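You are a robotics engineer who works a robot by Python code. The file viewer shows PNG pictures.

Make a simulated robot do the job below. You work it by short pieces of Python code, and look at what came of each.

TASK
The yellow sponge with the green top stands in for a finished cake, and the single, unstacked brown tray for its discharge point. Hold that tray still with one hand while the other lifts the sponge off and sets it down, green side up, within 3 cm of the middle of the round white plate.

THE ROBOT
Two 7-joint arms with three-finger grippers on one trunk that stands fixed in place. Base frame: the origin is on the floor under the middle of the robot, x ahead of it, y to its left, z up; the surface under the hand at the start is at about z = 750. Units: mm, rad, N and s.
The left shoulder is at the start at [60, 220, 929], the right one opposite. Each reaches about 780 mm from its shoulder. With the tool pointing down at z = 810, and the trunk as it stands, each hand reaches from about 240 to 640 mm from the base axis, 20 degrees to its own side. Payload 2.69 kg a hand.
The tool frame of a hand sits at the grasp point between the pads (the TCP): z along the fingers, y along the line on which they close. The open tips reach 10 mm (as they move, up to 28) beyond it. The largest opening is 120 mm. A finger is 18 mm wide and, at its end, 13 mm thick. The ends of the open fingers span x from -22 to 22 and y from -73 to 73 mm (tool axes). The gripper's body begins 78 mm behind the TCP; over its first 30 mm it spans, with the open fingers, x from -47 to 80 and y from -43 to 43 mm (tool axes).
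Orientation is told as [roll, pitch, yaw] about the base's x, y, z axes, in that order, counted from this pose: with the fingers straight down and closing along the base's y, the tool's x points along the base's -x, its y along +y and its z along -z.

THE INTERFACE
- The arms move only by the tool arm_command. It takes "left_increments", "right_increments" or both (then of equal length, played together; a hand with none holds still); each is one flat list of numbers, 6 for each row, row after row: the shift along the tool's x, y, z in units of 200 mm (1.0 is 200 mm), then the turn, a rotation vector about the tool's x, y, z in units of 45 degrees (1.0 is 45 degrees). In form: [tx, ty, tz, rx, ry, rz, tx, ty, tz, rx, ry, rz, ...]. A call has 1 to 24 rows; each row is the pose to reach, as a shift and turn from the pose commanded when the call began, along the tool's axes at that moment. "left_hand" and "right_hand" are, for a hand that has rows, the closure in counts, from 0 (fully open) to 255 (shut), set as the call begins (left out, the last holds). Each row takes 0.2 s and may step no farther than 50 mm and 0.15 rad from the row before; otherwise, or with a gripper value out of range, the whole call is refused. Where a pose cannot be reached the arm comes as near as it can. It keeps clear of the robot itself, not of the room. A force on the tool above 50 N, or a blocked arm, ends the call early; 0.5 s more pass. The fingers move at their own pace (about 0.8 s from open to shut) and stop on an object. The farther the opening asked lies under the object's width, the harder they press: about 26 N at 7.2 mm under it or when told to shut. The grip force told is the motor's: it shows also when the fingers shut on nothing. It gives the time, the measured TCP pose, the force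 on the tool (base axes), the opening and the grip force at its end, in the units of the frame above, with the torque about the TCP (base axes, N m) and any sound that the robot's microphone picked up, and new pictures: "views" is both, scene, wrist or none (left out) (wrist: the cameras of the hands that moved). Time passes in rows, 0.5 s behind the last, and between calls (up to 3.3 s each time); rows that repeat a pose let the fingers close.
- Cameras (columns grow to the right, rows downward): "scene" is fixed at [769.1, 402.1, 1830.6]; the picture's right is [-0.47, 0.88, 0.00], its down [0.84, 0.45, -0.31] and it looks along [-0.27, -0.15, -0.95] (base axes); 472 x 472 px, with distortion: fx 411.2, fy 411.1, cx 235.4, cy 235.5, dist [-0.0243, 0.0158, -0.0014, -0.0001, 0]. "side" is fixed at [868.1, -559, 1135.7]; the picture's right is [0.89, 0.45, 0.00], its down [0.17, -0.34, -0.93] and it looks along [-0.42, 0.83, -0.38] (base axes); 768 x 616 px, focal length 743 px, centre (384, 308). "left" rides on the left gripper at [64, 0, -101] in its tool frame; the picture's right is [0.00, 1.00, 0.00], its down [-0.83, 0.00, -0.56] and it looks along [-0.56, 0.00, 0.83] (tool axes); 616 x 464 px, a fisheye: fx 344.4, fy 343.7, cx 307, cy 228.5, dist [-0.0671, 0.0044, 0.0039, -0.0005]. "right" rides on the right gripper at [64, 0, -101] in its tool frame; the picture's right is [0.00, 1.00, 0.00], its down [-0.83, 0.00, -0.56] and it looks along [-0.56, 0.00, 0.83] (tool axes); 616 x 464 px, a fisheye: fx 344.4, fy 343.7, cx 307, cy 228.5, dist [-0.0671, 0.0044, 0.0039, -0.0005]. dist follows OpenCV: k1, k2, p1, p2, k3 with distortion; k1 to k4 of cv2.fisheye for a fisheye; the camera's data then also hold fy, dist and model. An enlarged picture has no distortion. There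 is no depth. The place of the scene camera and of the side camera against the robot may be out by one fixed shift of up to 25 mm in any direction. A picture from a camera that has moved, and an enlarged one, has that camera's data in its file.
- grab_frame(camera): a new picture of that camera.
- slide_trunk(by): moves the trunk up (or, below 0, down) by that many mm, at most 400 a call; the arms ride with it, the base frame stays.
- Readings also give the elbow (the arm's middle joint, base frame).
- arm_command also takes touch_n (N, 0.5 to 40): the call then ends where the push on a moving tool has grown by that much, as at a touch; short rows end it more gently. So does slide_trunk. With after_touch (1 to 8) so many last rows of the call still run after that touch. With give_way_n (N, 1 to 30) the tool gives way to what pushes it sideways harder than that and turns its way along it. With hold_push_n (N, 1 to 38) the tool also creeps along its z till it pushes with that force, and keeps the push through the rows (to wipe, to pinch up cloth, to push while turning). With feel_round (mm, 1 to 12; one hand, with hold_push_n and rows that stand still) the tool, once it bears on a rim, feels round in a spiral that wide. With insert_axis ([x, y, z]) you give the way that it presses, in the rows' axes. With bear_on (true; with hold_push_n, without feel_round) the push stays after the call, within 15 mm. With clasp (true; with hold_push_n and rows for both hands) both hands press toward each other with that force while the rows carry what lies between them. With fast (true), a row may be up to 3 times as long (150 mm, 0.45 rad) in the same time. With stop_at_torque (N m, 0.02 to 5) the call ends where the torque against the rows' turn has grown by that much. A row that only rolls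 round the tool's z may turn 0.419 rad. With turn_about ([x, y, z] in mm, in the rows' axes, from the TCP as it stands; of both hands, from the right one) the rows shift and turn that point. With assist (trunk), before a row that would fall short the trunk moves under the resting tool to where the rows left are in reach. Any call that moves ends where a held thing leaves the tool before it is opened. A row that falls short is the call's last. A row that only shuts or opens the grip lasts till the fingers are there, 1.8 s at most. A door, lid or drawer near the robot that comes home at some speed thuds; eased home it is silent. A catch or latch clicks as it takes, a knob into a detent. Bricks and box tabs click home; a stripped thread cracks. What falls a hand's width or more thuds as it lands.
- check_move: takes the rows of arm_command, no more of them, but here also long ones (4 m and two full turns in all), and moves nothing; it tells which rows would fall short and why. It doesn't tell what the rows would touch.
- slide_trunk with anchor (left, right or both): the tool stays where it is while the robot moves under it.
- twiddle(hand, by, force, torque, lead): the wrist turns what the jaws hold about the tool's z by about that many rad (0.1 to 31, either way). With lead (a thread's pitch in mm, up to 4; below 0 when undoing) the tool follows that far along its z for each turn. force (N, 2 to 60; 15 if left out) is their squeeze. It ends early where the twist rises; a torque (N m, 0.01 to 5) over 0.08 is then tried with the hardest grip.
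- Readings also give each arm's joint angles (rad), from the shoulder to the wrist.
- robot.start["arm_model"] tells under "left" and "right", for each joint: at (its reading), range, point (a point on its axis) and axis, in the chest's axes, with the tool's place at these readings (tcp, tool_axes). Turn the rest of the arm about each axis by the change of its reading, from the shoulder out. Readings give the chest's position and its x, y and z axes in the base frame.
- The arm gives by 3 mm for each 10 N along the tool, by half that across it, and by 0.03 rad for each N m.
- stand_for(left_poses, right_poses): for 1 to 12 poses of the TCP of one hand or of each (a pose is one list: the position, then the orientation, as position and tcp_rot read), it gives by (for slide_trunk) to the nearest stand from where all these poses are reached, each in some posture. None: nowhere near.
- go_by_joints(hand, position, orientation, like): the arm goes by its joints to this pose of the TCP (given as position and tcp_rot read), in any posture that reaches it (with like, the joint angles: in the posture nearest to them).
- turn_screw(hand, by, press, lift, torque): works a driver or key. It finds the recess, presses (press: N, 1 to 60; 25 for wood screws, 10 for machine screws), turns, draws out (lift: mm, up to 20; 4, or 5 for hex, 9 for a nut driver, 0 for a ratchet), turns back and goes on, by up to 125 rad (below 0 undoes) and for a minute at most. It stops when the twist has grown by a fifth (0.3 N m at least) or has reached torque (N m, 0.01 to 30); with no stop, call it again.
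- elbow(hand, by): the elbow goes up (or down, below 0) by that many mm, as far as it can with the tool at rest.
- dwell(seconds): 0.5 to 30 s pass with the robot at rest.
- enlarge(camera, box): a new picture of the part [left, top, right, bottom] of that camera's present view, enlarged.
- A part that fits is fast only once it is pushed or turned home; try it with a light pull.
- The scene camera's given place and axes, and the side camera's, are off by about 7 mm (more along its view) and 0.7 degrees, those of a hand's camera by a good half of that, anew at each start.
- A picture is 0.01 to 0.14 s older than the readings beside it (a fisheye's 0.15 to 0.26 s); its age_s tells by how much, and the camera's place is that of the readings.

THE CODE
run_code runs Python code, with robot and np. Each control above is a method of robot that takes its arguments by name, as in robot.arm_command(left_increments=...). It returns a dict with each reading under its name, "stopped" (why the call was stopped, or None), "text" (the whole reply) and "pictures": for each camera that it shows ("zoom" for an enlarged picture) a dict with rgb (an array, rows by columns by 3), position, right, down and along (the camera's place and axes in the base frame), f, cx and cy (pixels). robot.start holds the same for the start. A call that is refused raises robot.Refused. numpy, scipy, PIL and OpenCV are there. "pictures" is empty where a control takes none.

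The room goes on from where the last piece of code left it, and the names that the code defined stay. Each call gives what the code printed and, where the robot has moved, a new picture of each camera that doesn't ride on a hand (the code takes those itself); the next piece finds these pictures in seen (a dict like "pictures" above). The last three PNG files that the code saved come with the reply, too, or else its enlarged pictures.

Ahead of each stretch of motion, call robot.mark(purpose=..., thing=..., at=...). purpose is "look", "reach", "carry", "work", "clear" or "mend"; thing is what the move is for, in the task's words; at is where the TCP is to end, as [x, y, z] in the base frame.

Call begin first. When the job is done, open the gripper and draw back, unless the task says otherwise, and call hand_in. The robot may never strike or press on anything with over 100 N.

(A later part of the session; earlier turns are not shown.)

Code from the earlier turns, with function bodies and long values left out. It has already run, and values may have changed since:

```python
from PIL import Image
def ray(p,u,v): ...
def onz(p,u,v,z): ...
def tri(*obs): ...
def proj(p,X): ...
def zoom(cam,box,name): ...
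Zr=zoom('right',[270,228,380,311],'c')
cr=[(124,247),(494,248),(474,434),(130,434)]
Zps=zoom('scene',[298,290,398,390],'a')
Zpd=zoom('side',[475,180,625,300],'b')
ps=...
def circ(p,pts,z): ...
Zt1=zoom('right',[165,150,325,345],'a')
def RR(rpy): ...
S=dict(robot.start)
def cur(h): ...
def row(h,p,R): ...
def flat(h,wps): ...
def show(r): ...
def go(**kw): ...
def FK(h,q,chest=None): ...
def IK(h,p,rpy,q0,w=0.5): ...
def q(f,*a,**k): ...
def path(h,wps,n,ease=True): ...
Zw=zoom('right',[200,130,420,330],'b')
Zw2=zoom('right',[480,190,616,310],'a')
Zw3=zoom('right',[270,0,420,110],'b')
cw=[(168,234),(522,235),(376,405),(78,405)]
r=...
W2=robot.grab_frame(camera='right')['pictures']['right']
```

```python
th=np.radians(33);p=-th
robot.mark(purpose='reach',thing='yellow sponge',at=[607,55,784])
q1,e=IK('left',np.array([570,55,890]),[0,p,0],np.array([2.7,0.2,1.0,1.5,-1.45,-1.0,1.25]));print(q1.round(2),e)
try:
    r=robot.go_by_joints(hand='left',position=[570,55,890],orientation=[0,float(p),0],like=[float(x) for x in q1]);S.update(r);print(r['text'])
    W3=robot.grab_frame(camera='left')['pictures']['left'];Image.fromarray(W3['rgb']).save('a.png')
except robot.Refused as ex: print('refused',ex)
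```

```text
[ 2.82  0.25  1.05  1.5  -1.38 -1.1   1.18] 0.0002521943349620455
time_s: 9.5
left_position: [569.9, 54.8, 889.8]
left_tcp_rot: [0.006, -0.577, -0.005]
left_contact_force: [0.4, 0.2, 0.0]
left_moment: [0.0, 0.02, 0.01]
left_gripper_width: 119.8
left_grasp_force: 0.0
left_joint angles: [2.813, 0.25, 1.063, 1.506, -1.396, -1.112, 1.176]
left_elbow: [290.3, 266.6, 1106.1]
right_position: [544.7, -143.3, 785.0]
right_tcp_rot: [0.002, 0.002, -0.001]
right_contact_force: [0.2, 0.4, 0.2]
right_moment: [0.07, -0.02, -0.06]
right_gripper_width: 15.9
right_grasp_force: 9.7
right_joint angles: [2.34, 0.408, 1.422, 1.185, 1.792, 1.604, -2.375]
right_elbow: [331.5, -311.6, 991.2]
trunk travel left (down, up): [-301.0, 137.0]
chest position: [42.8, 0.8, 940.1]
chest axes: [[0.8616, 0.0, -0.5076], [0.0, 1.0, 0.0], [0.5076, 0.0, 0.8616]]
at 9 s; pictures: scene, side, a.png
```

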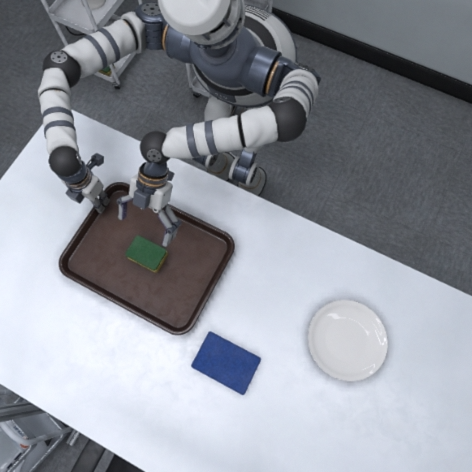

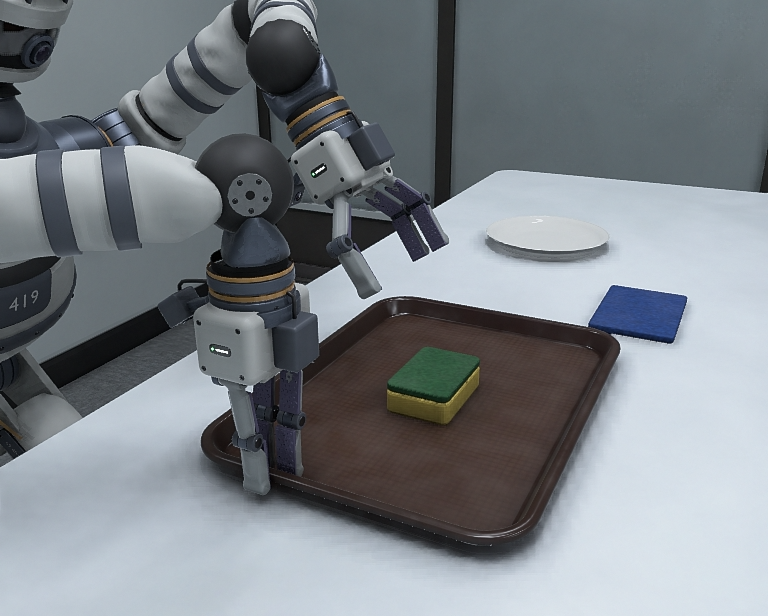

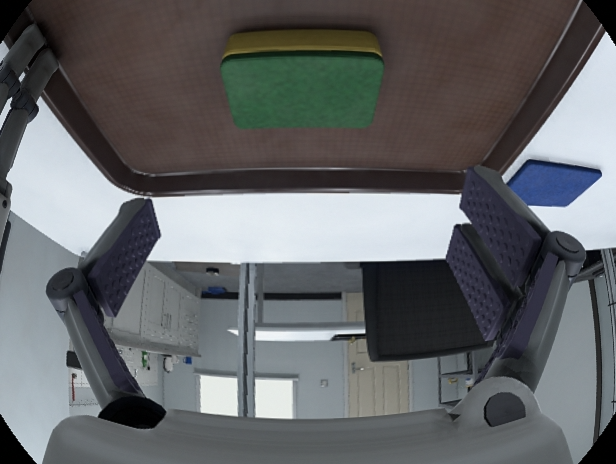

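```python
Zg=zoom('left',[205,15,400,145],'a')
for thd in [28,30,31,32,33,35]:
  for yw in [0.55,0.66,0.78]:
    p_=-np.radians(thd)
    L=[([607,55,784],[0,p_,0]),([600,70,840],[0,p_,0]),([590,340,850],[0,p_,0.3]),([563,605,825],[0,p_,yw]),([569,614,788],[0,p_,yw])]
    print(thd,yw,robot.check_move(left_increments=flat('left',L))['text'][:140])
```

```text
a (616, 616, 3)
28 0.55 every row is in reach
28 0.66 every row is in reach
28 0.78 every row is in reach
30 0.55 every row is in reach
30 0.66 every row is in reach
30 0.78 every row is in reach
31 0.55 every row is in reach
31 0.66 every row is in reach
31 0.78 every row is in reach
32 0.55 every row is in reach
32 0.66 every row is in reach
32 0.78 every row is in reach
33 0.55 every row is in reach
33 0.66 every row is in reach
33 0.78 every row is in reach
35 0.55 every row is in reach
35 0.66 every row is in reach
35 0.78 every row is in reach
at 9 s; pictures: scene, side, a.png
```

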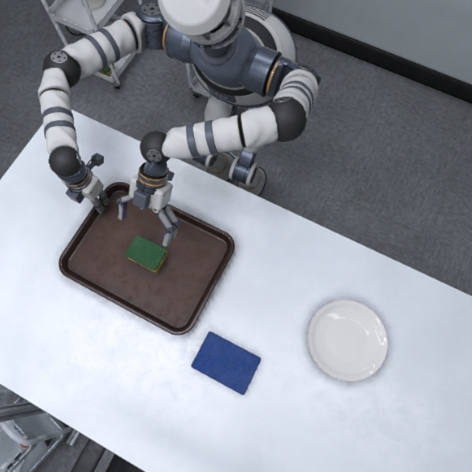

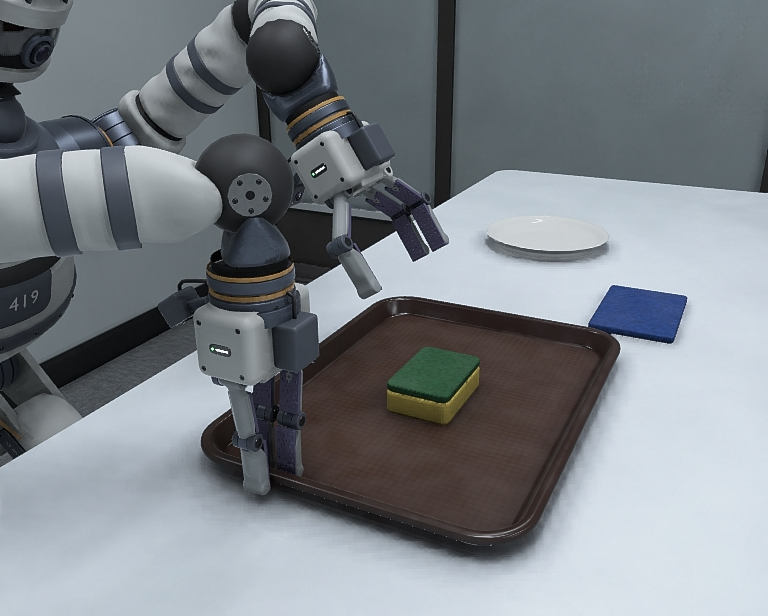

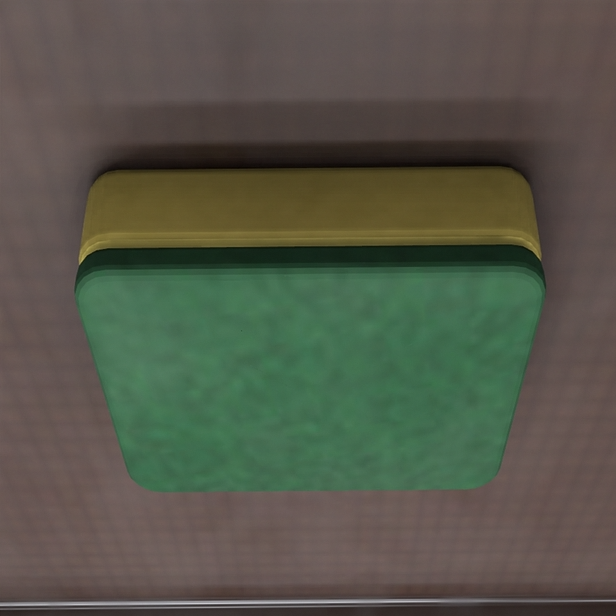

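```python
cg=[(70,271),(552,266),(497,488),(133,493)]
for z in [779,781,783]:
    X=np.array([onz(Zg,*a,z) for a in cg]);print(z,X.round(1).tolist(),X.mean(0).round(1))
print('bottom near',onz(Zg,300,167,752).round(1))
# finger midline as the camera sees it
for u,v in [(153,199),(161,236),(468,167),(460,208),(455,226),(446,259)]:
    o,d=ray(W3,u,v);p0,Rc=cur('left');o=Rc.inv().apply(o-p0);d=Rc.inv().apply(d);print((o+d*(10-o[2])/d[2]).round(1))
for thd in [24,26,28,30,33]:
    qq,e=IK('left',np.array([569,614,788]),[0,-np.radians(thd),.66],np.array([2.6,1,.8,1,-1.5,-.9,.6]));print(thd,qq.round(2),round(e,1))
    p_=-np.radians(thd)
    L=[([607,55,784],[0,p_,0]),([600,70,840],[0,p_,0]),([590,340,850],[0,p_,0.3]),([563,605,825],[0,p_,.66]),([574,619,784],[0,p_,.66])]
    print(robot.check_move(left_increments=flat('left',L))['text'][:140])
```

```text
779 [[586.9, 3.1, 779.0], [587.1, 102.1, 779.0], [654.6, 102.7, 779.0], [655.0, 1.8, 779.0]] [620.9  52.4 779. ]
781 [[585.3, 3.7, 781.0], [585.5, 101.5, 781.0], [652.2, 102.1, 781.0], [652.6, 2.5, 781.0]] [618.9  52.5 781. ]
783 [[583.8, 4.3, 783.0], [584.0, 101.0, 783.0], [649.8, 101.5, 783.0], [650.2, 3.2, 783.0]] [616.9  52.5 783. ]
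bottom near [583.8  50.4 752. ]
[  2.1 -62.6  10. ]
[-16.2 -63.4  10. ]
[15.7 62.  10. ]
[-2.9 62.4 10. ]
[-11.7  62.2  10. ]
[-29.6  62.2  10. ]
24 [ 2.41  0.86  0.95  0.5  -1.25 -1.16  0.26] 0.0
every row is in reach
26 [ 2.47  0.91  0.91  0.64 -1.29 -1.1   0.35] 0.0
every row is in reach
28 [ 2.52  0.95  0.87  0.75 -1.34 -1.05  0.41] 0.0
every row is in reach
30 [ 2.55  0.99  0.84  0.83 -1.39 -1.01  0.48] 0.0
every row is in reach
33 [ 2.6   1.03  0.8   0.94 -1.47 -0.95  0.56] 0.0
every row is in reach
at 9 s; pictures: scene, side
```

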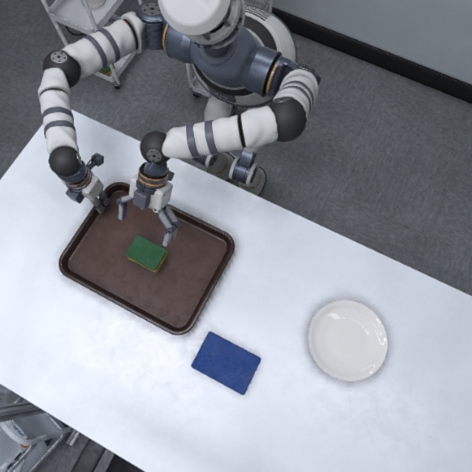

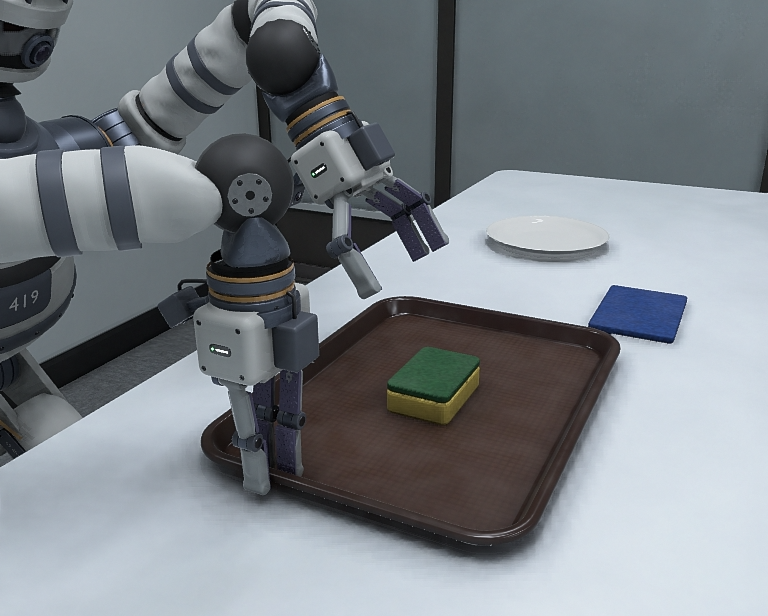

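```python
p=-np.radians(28)
robot.mark(purpose='reach',thing='yellow sponge',at=[607,54,783])
inc=path('left',[([596,54,825],[0,p,0]),([607.5,54,783],[0,p,0])],7)
r=go(left_increments=inc)
W4=robot.grab_frame(camera='left')['pictures']['left'];Image.fromarray(W4['rgb']).save('a.png')
Zd4=zoom('side',[345,310,515,446],'b')
```

```text
left max step 20.1 0.026
time_s: 11.2
left_position: [607.1, 53.2, 782.9]
left_tcp_rot: [-0.005, -0.486, 0.002]
left_contact_force: [0.1, 0.1, 0.5]
left_moment: [0.02, -0.06, 0.01]
left_gripper_width: 119.8
left_grasp_force: 0.0
left_joint angles: [2.574, 0.168, 0.977, 1.325, -1.421, -0.988, 1.117]
left_elbow: [326.4, 243.3, 1045.4]
right_position: [544.7, -143.4, 785.1]
right_tcp_rot: [0.002, 0.002, 0.001]
right_contact_force: [-0.5, -0.3, 0.3]
right_moment: [0.11, -0.06, -0.04]
right_gripper_width: 15.9
right_grasp_force: 9.8
right_joint angles: [2.342, 0.408, 1.424, 1.185, 1.792, 1.604, -2.375]
right_elbow: [332.7, -308.3, 989.3]
left joints allow a turn about the tool's z of: [4.014, -1.92]
trunk travel left (down, up): [-301.0, 137.0]
chest position: [42.9, 0.8, 939.7]
chest axes: [[0.8613, 0.0, -0.5081], [0.0, 1.0, 0.0], [0.5081, 0.0, 0.8613]]
b (616, 768, 3)
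at 11 s; pictures: scene, side, a.png, b.png
```

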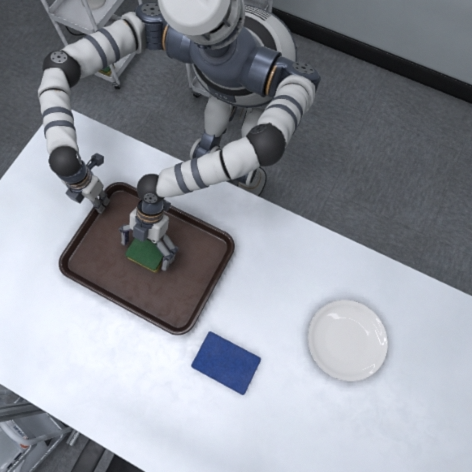

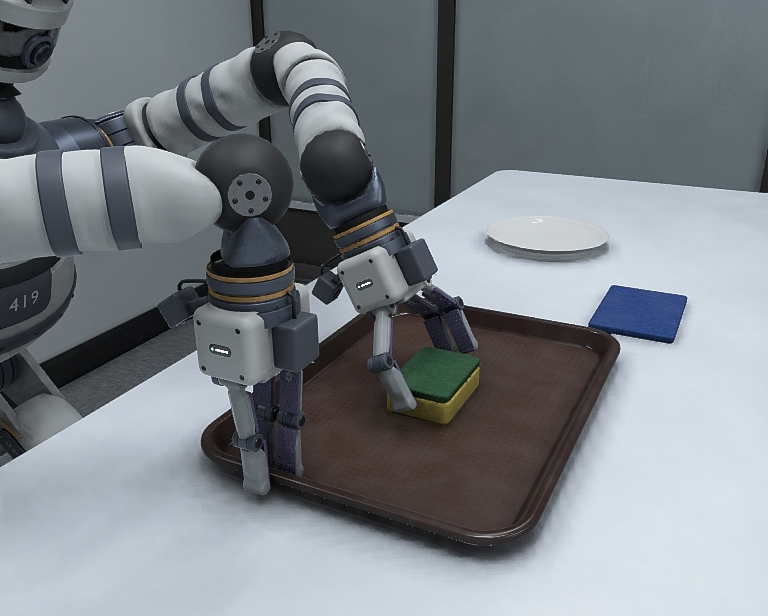

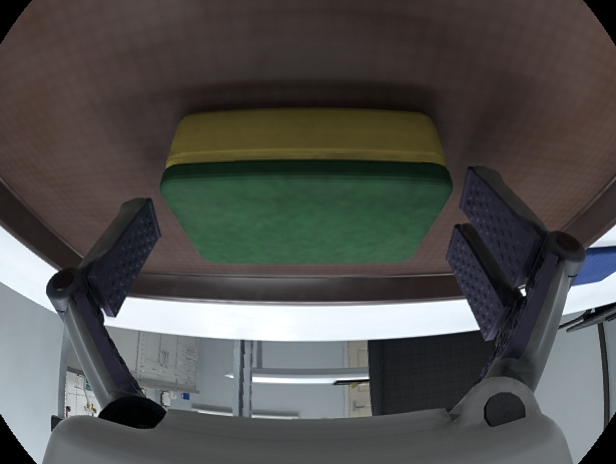

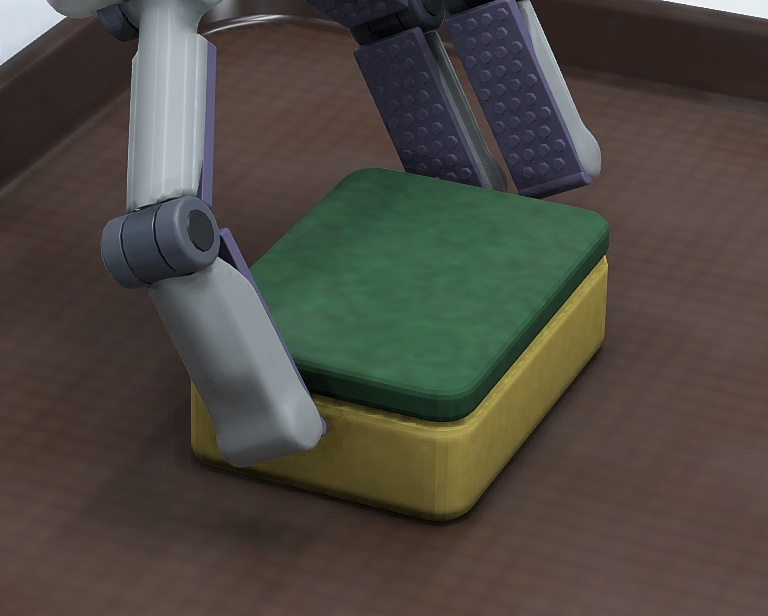

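```python
r=go(left_increments=[0]*6,left_hand=62)
W5=robot.grab_frame(camera='left')['pictures']['left'];Image.fromarray(W5['rgb']).save('a.png')
Zd5=zoom('side',[345,310,515,446],'b')
```

```text
time_s: 12.2
left_position: [606.7, 52.7, 783.1]
left_tcp_rot: [-0.005, -0.486, 0.002]
left_contact_force: [-0.1, 0.2, 1.2]
left_mean force: [-0.17, -0.05, 0.4]
left_moment: [0.0, -0.01, 0.01]
left_gripper_width: 91.3
left_grasp_force: 1.6
left_joint angles: [2.576, 0.168, 0.977, 1.325, -1.419, -0.988, 1.117]
left_elbow: [326.4, 243.3, 1045.4]
right_position: [544.7, -143.4, 785.1]
right_tcp_rot: [0.002, 0.002, -0.001]
right_contact_force: [0.5, -0.5, -0.6]
right_mean force: [0.34, -0.26, 0.23]
right_moment: [0.1, -0.05, -0.05]
right_gripper_width: 15.9
right_grasp_force: 10.0
right_joint angles: [2.342, 0.408, 1.424, 1.185, 1.792, 1.604, -2.375]
right_elbow: [332.7, -308.3, 989.3]
left joints allow a turn about the tool's z of: [4.014, -1.92]
trunk travel left (down, up): [-301.0, 137.0]
chest position: [42.8, 0.8, 939.7]
chest axes: [[0.8614, 0.0, -0.508], [0.0, 1.0, 0.0], [0.508, 0.0, 0.8614]]
b (616, 768, 3)
at 12 s; pictures: scene, side, a.png, b.png
```

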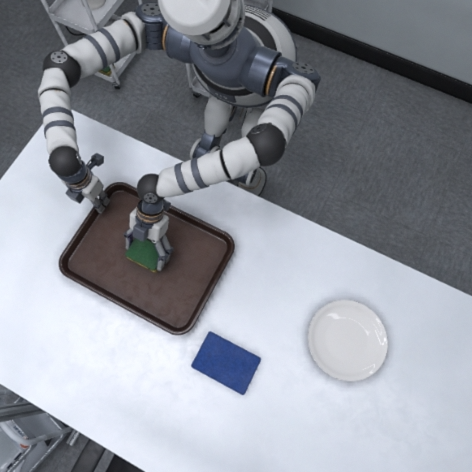

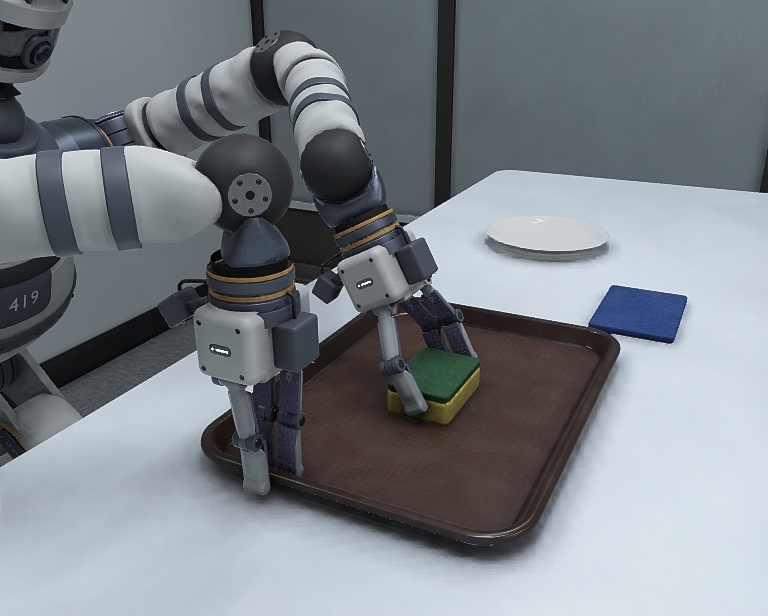

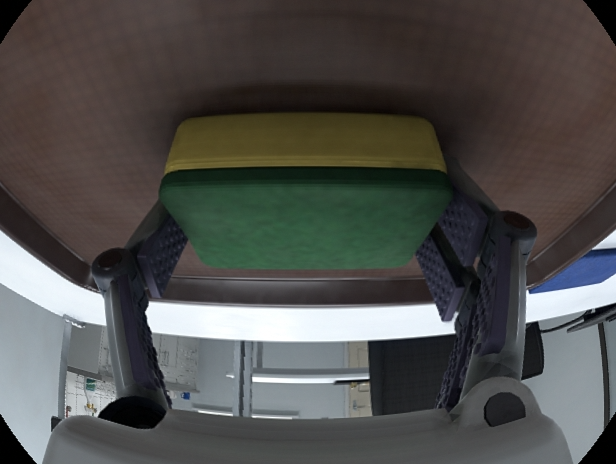

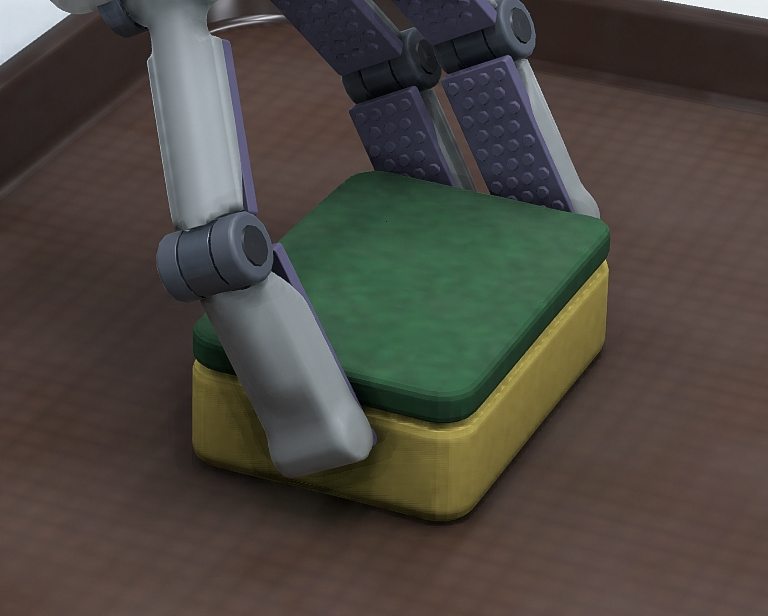

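```python
robot.mark(purpose='carry',thing='yellow sponge',at=[565,613,788])
inc=[0.]*12+path('left',[([606,58,825],[0,p,0]),([603,150,856],[0,p,0.08]),([590,400,858],[0,p,0.4]),([564,608,828],[0,p,0.66])],20)
print(robot.check_move(left_increments=inc)['text'])
r=go(left_increments=inc,left_hand=71)
W6=robot.grab_frame(camera='left')['pictures']['left'];Image.fromarray(W6['rgb']).save('a.png')
Zd6=zoom('side',[465,150,635,286],'b')
Zs6=zoom('scene',[298,290,398,390],'c')
```

```text
left max step 37.9 0.048
every row is in reach
time_s: 17.7
left_position: [561.8, 610.6, 828.2]
left_tcp_rot: [-0.002, -0.491, 0.664]
left_contact_force: [0.0, 0.2, -0.5]
left_moment: [-0.04, -0.01, 0.02]
left_gripper_width: 87.1
left_grasp_force: 2.7
left_joint angles: [2.623, 0.956, 0.86, 0.771, -1.365, -1.141, 0.415]
left_elbow: [229.9, 444.0, 1004.6]
right_position: [544.7, -143.3, 785.1]
right_tcp_rot: [0.002, 0.002, 0.001]
right_contact_force: [-1.2, 0.1, 0.9]
right_moment: [0.11, 0.04, -0.04]
right_gripper_width: 15.9
right_grasp_force: 10.2
right_joint angles: [2.34, 0.408, 1.422, 1.185, 1.792, 1.604, -2.377]
right_elbow: [330.8, -310.2, 991.3]
left joints allow a turn about the tool's z of: [3.316, -2.618]
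trunk travel left (down, up): [-301.0, 137.0]
chest position: [42.8, 0.8, 940.0]
chest axes: [[0.8616, 0.0, -0.5076], [0.0, 1.0, 0.0], [0.5076, 0.0, 0.8616]]
b (616, 768, 3)
c (472, 472, 3)
at 18 s; pictures: scene, side, a.png, b.png, c.png
```

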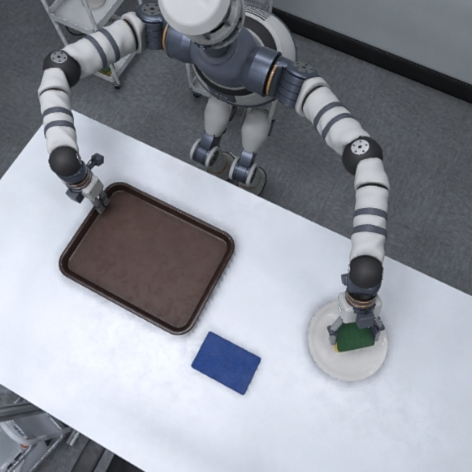

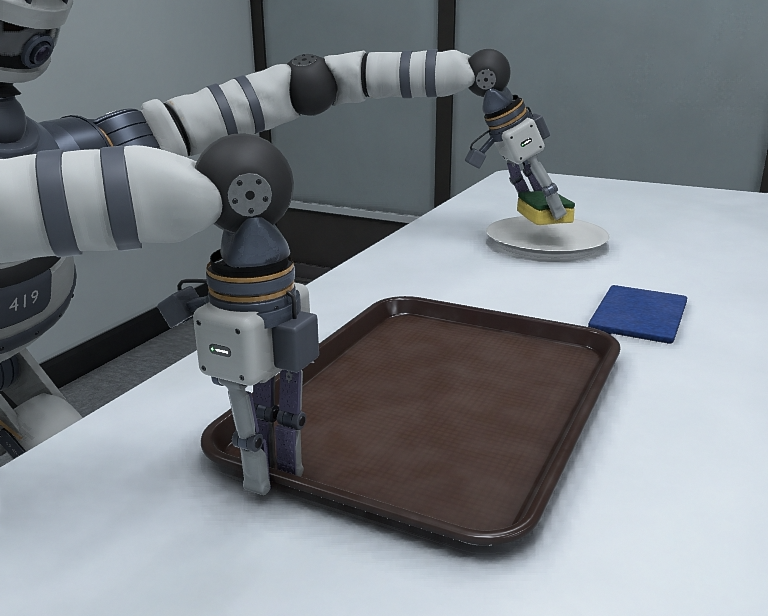

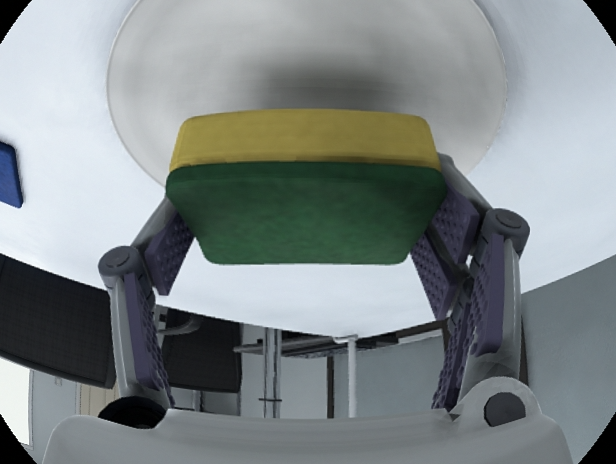

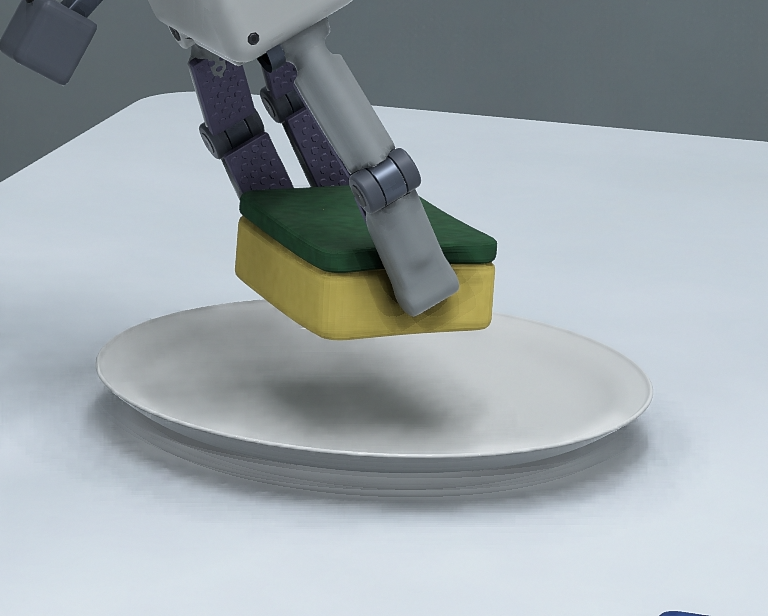

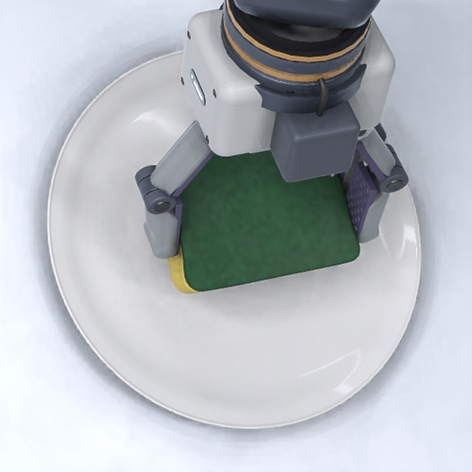

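```python
pw=[(134,2),(113,40),(107,85),(115,125),(140,165),(163,187),(478,2),(497,35),(508,85),(500,130),(478,165)]
for z in [767,770,773]: print(z,circ(W6,pw,z))
print('sponge in left cam',[onz(W6,u,v,827).round(1) for u,v in [(163,178),(450,177),(405,265),(206,264)]])
a=onz(Zs6,188,294,826);b=onz(Zs6,362,259,826)
e=(b-a)/np.linalg.norm(b-a);n=np.array([e[1],-e[0],0])
print('scene: sponge far edge',a.round(1),b.round(1),'centre',((a+b)/2-32.5*n).round(1),'plate',circ(Zps,ps,770))
# side camera: plate bottom vs rim
print(onz(Zpd,420,365,788),onz(Zd6,330,338,815))
```

```text
767 (array([576.3, 620.4, 103.7]), np.float64(1.0))
770 (array([574. , 618.6, 101.1]), np.float64(0.9))
773 (array([571.6, 616.7,  98.6]), np.float64(0.9))
sponge in left cam [array([570.5, 559. , 827. ]), array([516.1, 628.8, 827. ]), array([570.3, 674.9, 827. ]), array([627.9, 598.2, 827. ])]
scene: sponge far edge [622.6 598.1 826. ] [565.4 669.1 826. ] centre [568.7 613.2 826. ] plate (array([573.5, 617.7,  99.7]), np.float64(1.9))
[616.70200407 524.54247271 788.        ] [574.55892909 561.25685533 815.        ]
at 18 s; pictures: none, as the robot has not moved
```

```python
robot.mark(purpose='carry',thing='yellow sponge',at=[565,613,787])
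wp=[([563.5,612,815],[0,p,.66]),([565,613,803],[0,p,.66])]+[([565,613,z],[0,p,.66]) for z in [797,793,790,787.5,785.5,783.5]]
r=go(left_increments=flat('left',wp),touch_n=2.0)
print(r['stopped'])
W7=robot.grab_frame(camera='left')['pictures']['left'];Image.fromarray(W7['rgb']).save('a.png')
Zd7=zoom('side',[475,170,625,290],'b')
```

```text
time_s: 20.4
left_position: [565.7, 611.9, 786.8]
left_tcp_rot: [0.0, -0.493, 0.664]
left_contact_force: [0.4, 0.4, 1.4]
left_moment: [-0.01, -0.04, 0.01]
left_gripper_width: 87.1
left_grasp_force: 3.3
left_joint angles: [2.543, 0.965, 0.84, 0.789, -1.346, -1.045, 0.442]
left_elbow: [233.5, 449.4, 992.0]
right_position: [544.7, -143.4, 785.1]
right_tcp_rot: [0.002, 0.002, -0.001]
right_contact_force: [0.1, 0.5, 0.2]
right_moment: [0.1, -0.05, -0.07]
right_gripper_width: 15.9
right_grasp_force: 10.4
right_joint angles: [2.34, 0.408, 1.422, 1.185, 1.794, 1.604, -2.377]
right_elbow: [330.8, -310.2, 991.3]
left joints allow a turn about the tool's z of: [3.316, -2.618]
trunk travel left (down, up): [-301.0, 137.0]
chest position: [42.8, 0.8, 940.0]
chest axes: [[0.8616, 0.0, -0.5076], [0.0, 1.0, 0.0001], [0.5076, 0.0, 0.8616]]
stopped in row 8 (left hand): the force on the tool changed by as much as was asked; the commanded pose now lies on the row's line, as far along as the tool got
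stopped in row 8 (left hand): the force on the tool changed by as much as was asked; the commanded pose now lies on the row's line, as far along as the tool got
b (616, 768, 3)
at 20 s; pictures: scene, side, a.png, b.png
```

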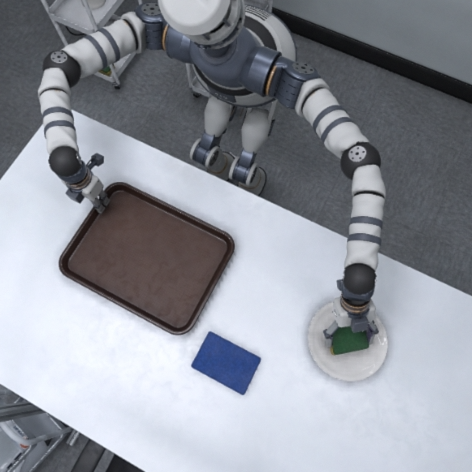

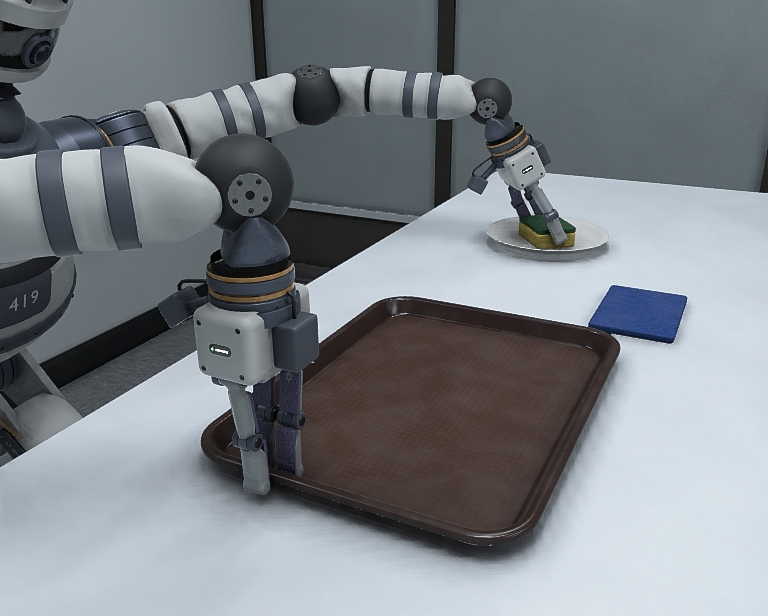

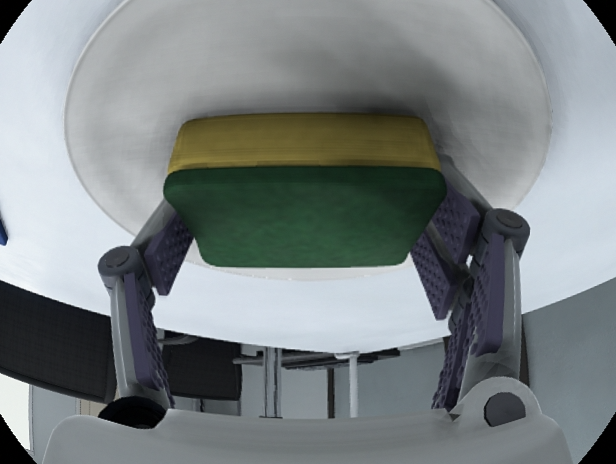

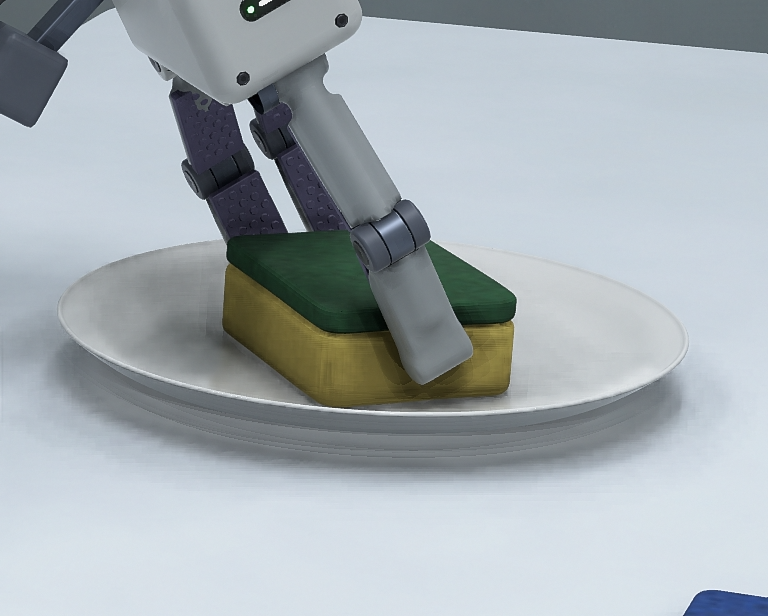

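```python
robot.mark(purpose='clear',thing='yellow sponge',at=[490,553,900])
inc=[0.]*24+path('left',[([552,601,825],[0,p,.66]),([490,553,900],[0,p,.66])],7)
print(robot.check_move(left_increments=inc)['text'])
r=go(left_increments=inc,left_hand=0)
Zs8=zoom('scene',[298,290,398,390],'a')
Zd8=zoom('side',[475,170,625,290],'b')
```

```text
left max step 26.3 0.003
every row is in reach
time_s: 23.7
left_position: [491.1, 553.7, 900.1]
left_tcp_rot: [0.0, -0.486, 0.654]
left_contact_force: [0.0, 0.8, -0.7]
left_moment: [-0.02, -0.02, -0.02]
left_gripper_width: 119.9
left_grasp_force: 0.1
left_joint angles: [2.845, 1.234, 1.148, 1.353, -1.728, -1.534, 0.7]
left_elbow: [155.2, 488.4, 1006.2]
right_position: [544.7, -143.3, 785.1]
right_tcp_rot: [0.002, 0.002, -0.001]
right_contact_force: [1.2, -0.3, 0.9]
right_moment: [0.1, 0.09, -0.04]
right_gripper_width: 15.9
right_grasp_force: 10.0
right_joint angles: [2.335, 0.408, 1.421, 1.183, 1.792, 1.6, -2.377]
right_elbow: [332.1, -310.8, 989.7]
left joints allow a turn about the tool's z of: [3.665, -2.269]
trunk travel left (down, up): [-301.0, 137.0]
chest position: [42.5, -0.2, 941.3]
chest axes: [[0.8631, 0.0, -0.5051], [0.0, 1.0, 0.0], [0.5051, 0.0, 0.8631]]
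a (472, 472, 3)
b (616, 768, 3)
at 24 s; pictures: scene, side, a.png, b.png
```

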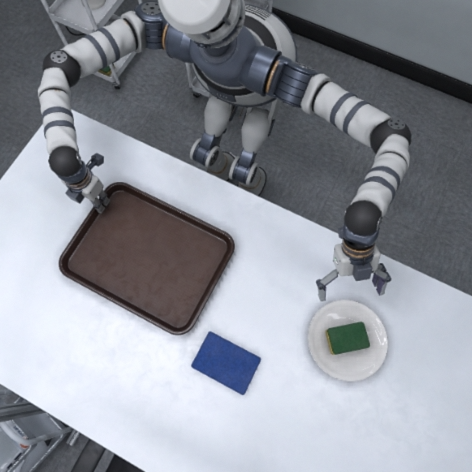

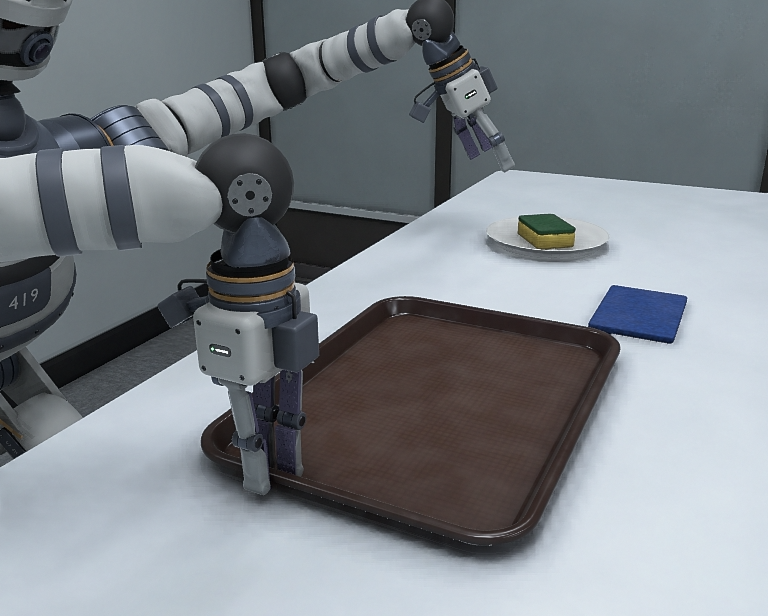

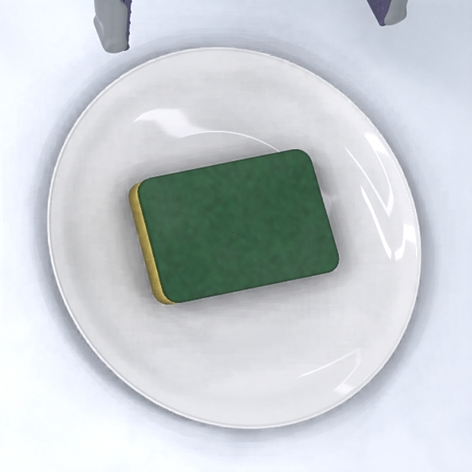

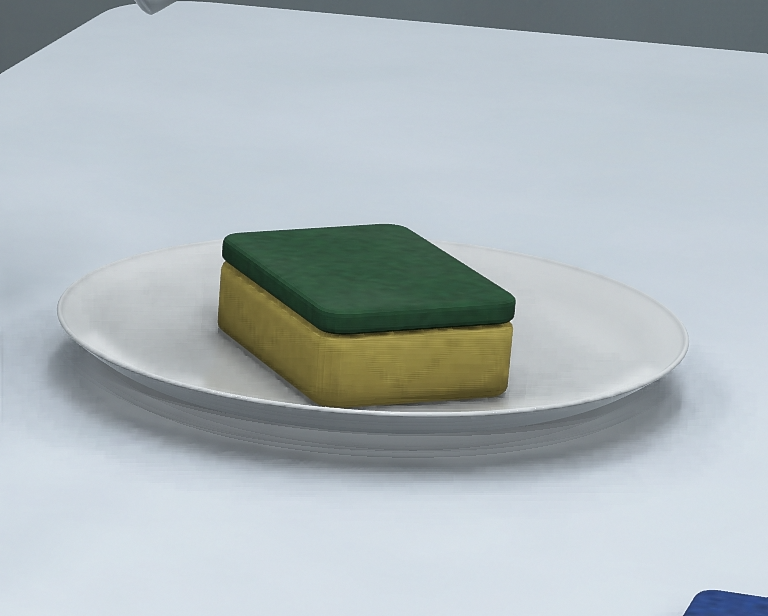

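```python
robot.mark(purpose='clear',thing='brown tray',at=[490,-170,900])
inc=[0.]*18+path('right',[([543,-144,825],[0,0,0]),([490,-170,900],[0,0,0])],6)
print(robot.check_move(right_increments=inc)['text'])
r=go(right_increments=inc,right_hand=0)
Zs9=zoom('scene',[298,290,398,390],'a')
Z9=zoom('scene',[45,160,255,370],'b')
X=np.array([onz(Zs9,u,v,787) for u,v in [(136,182),(306,146),(342,268),(170,305)]])
print('sponge',X.mean(0).round(1),'plate',circ(Zps,ps,771))
```

```text
right max step 27.6 0.002
every row is in reach
time_s: 27.3
left_position: [491.0, 553.6, 900.3]
left_tcp_rot: [0.001, -0.483, 0.651]
left_contact_force: [0.0, 0.4, -0.8]
left_moment: [-0.05, 0.03, -0.01]
left_gripper_width: 119.9
left_grasp_force: 0.0
left_joint angles: [2.845, 1.232, 1.148, 1.349, -1.726, -1.538, 0.696]
left_elbow: [159.2, 488.5, 1001.8]
right_position: [488.9, -171.4, 901.0]
right_tcp_rot: [0.002, -0.002, 0.001]
right_contact_force: [0.3, -0.2, 0.6]
right_moment: [0.0, 0.03, 0.0]
right_gripper_width: 119.9
right_grasp_force: 0.0
right_joint angles: [2.559, 0.543, 1.503, 1.356, 1.923, 1.813, -2.297]
right_elbow: [295.6, -346.3, 1041.3]
right joints allow a turn about the tool's z of: [5.411, -0.698]
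trunk travel left (down, up): [-301.0, 137.0]
chest position: [42.6, -0.1, 941.2]
chest axes: [[0.8629, -0.0001, -0.5053], [0.0, 1.0, -0.0001], [0.5053, 0.0001, 0.8629]]
a (472, 472, 3)
b (472, 472, 3)
sponge [571.8 615.1 787. ] plate (array([573.7, 617.5,  99.6]), np.float64(1.9))
at 27 s; pictures: scene, side, a.png, b.png
```

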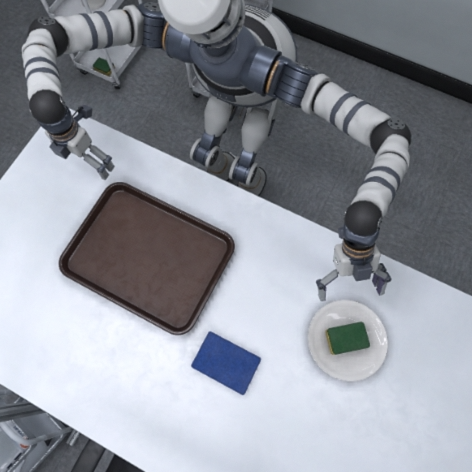

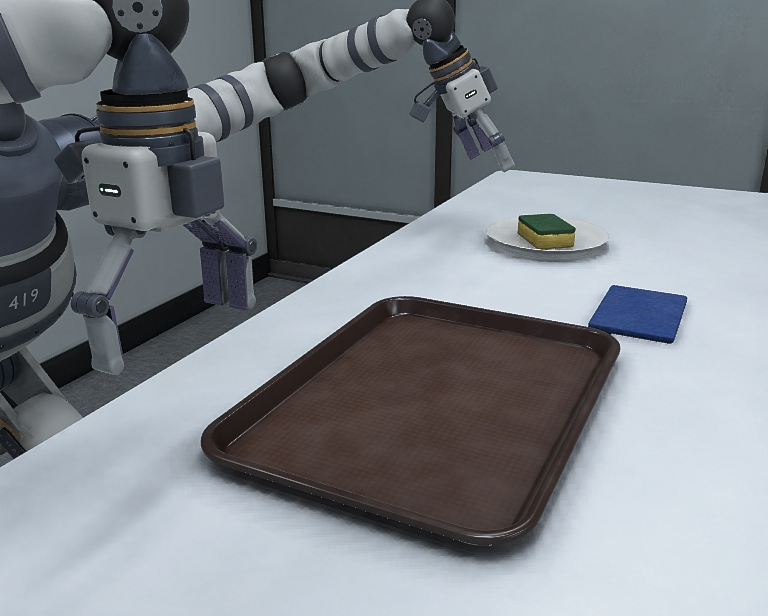

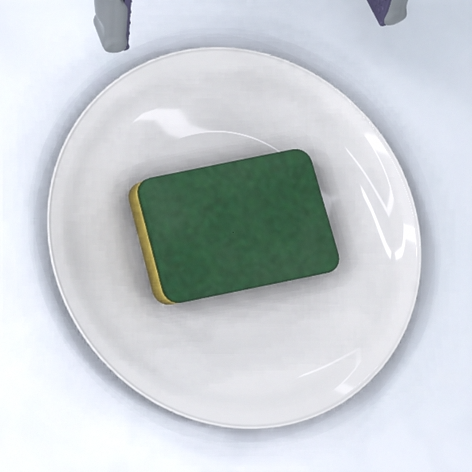

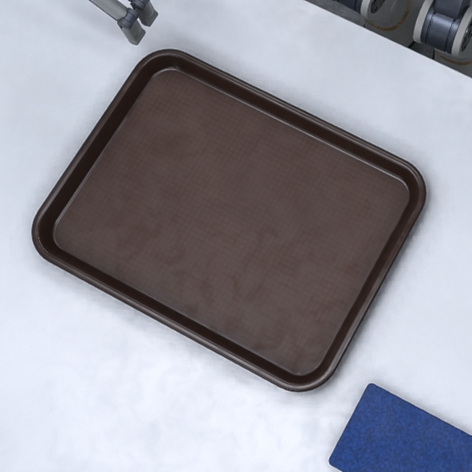

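Request:
hand_in()

```text
Handed in.
```

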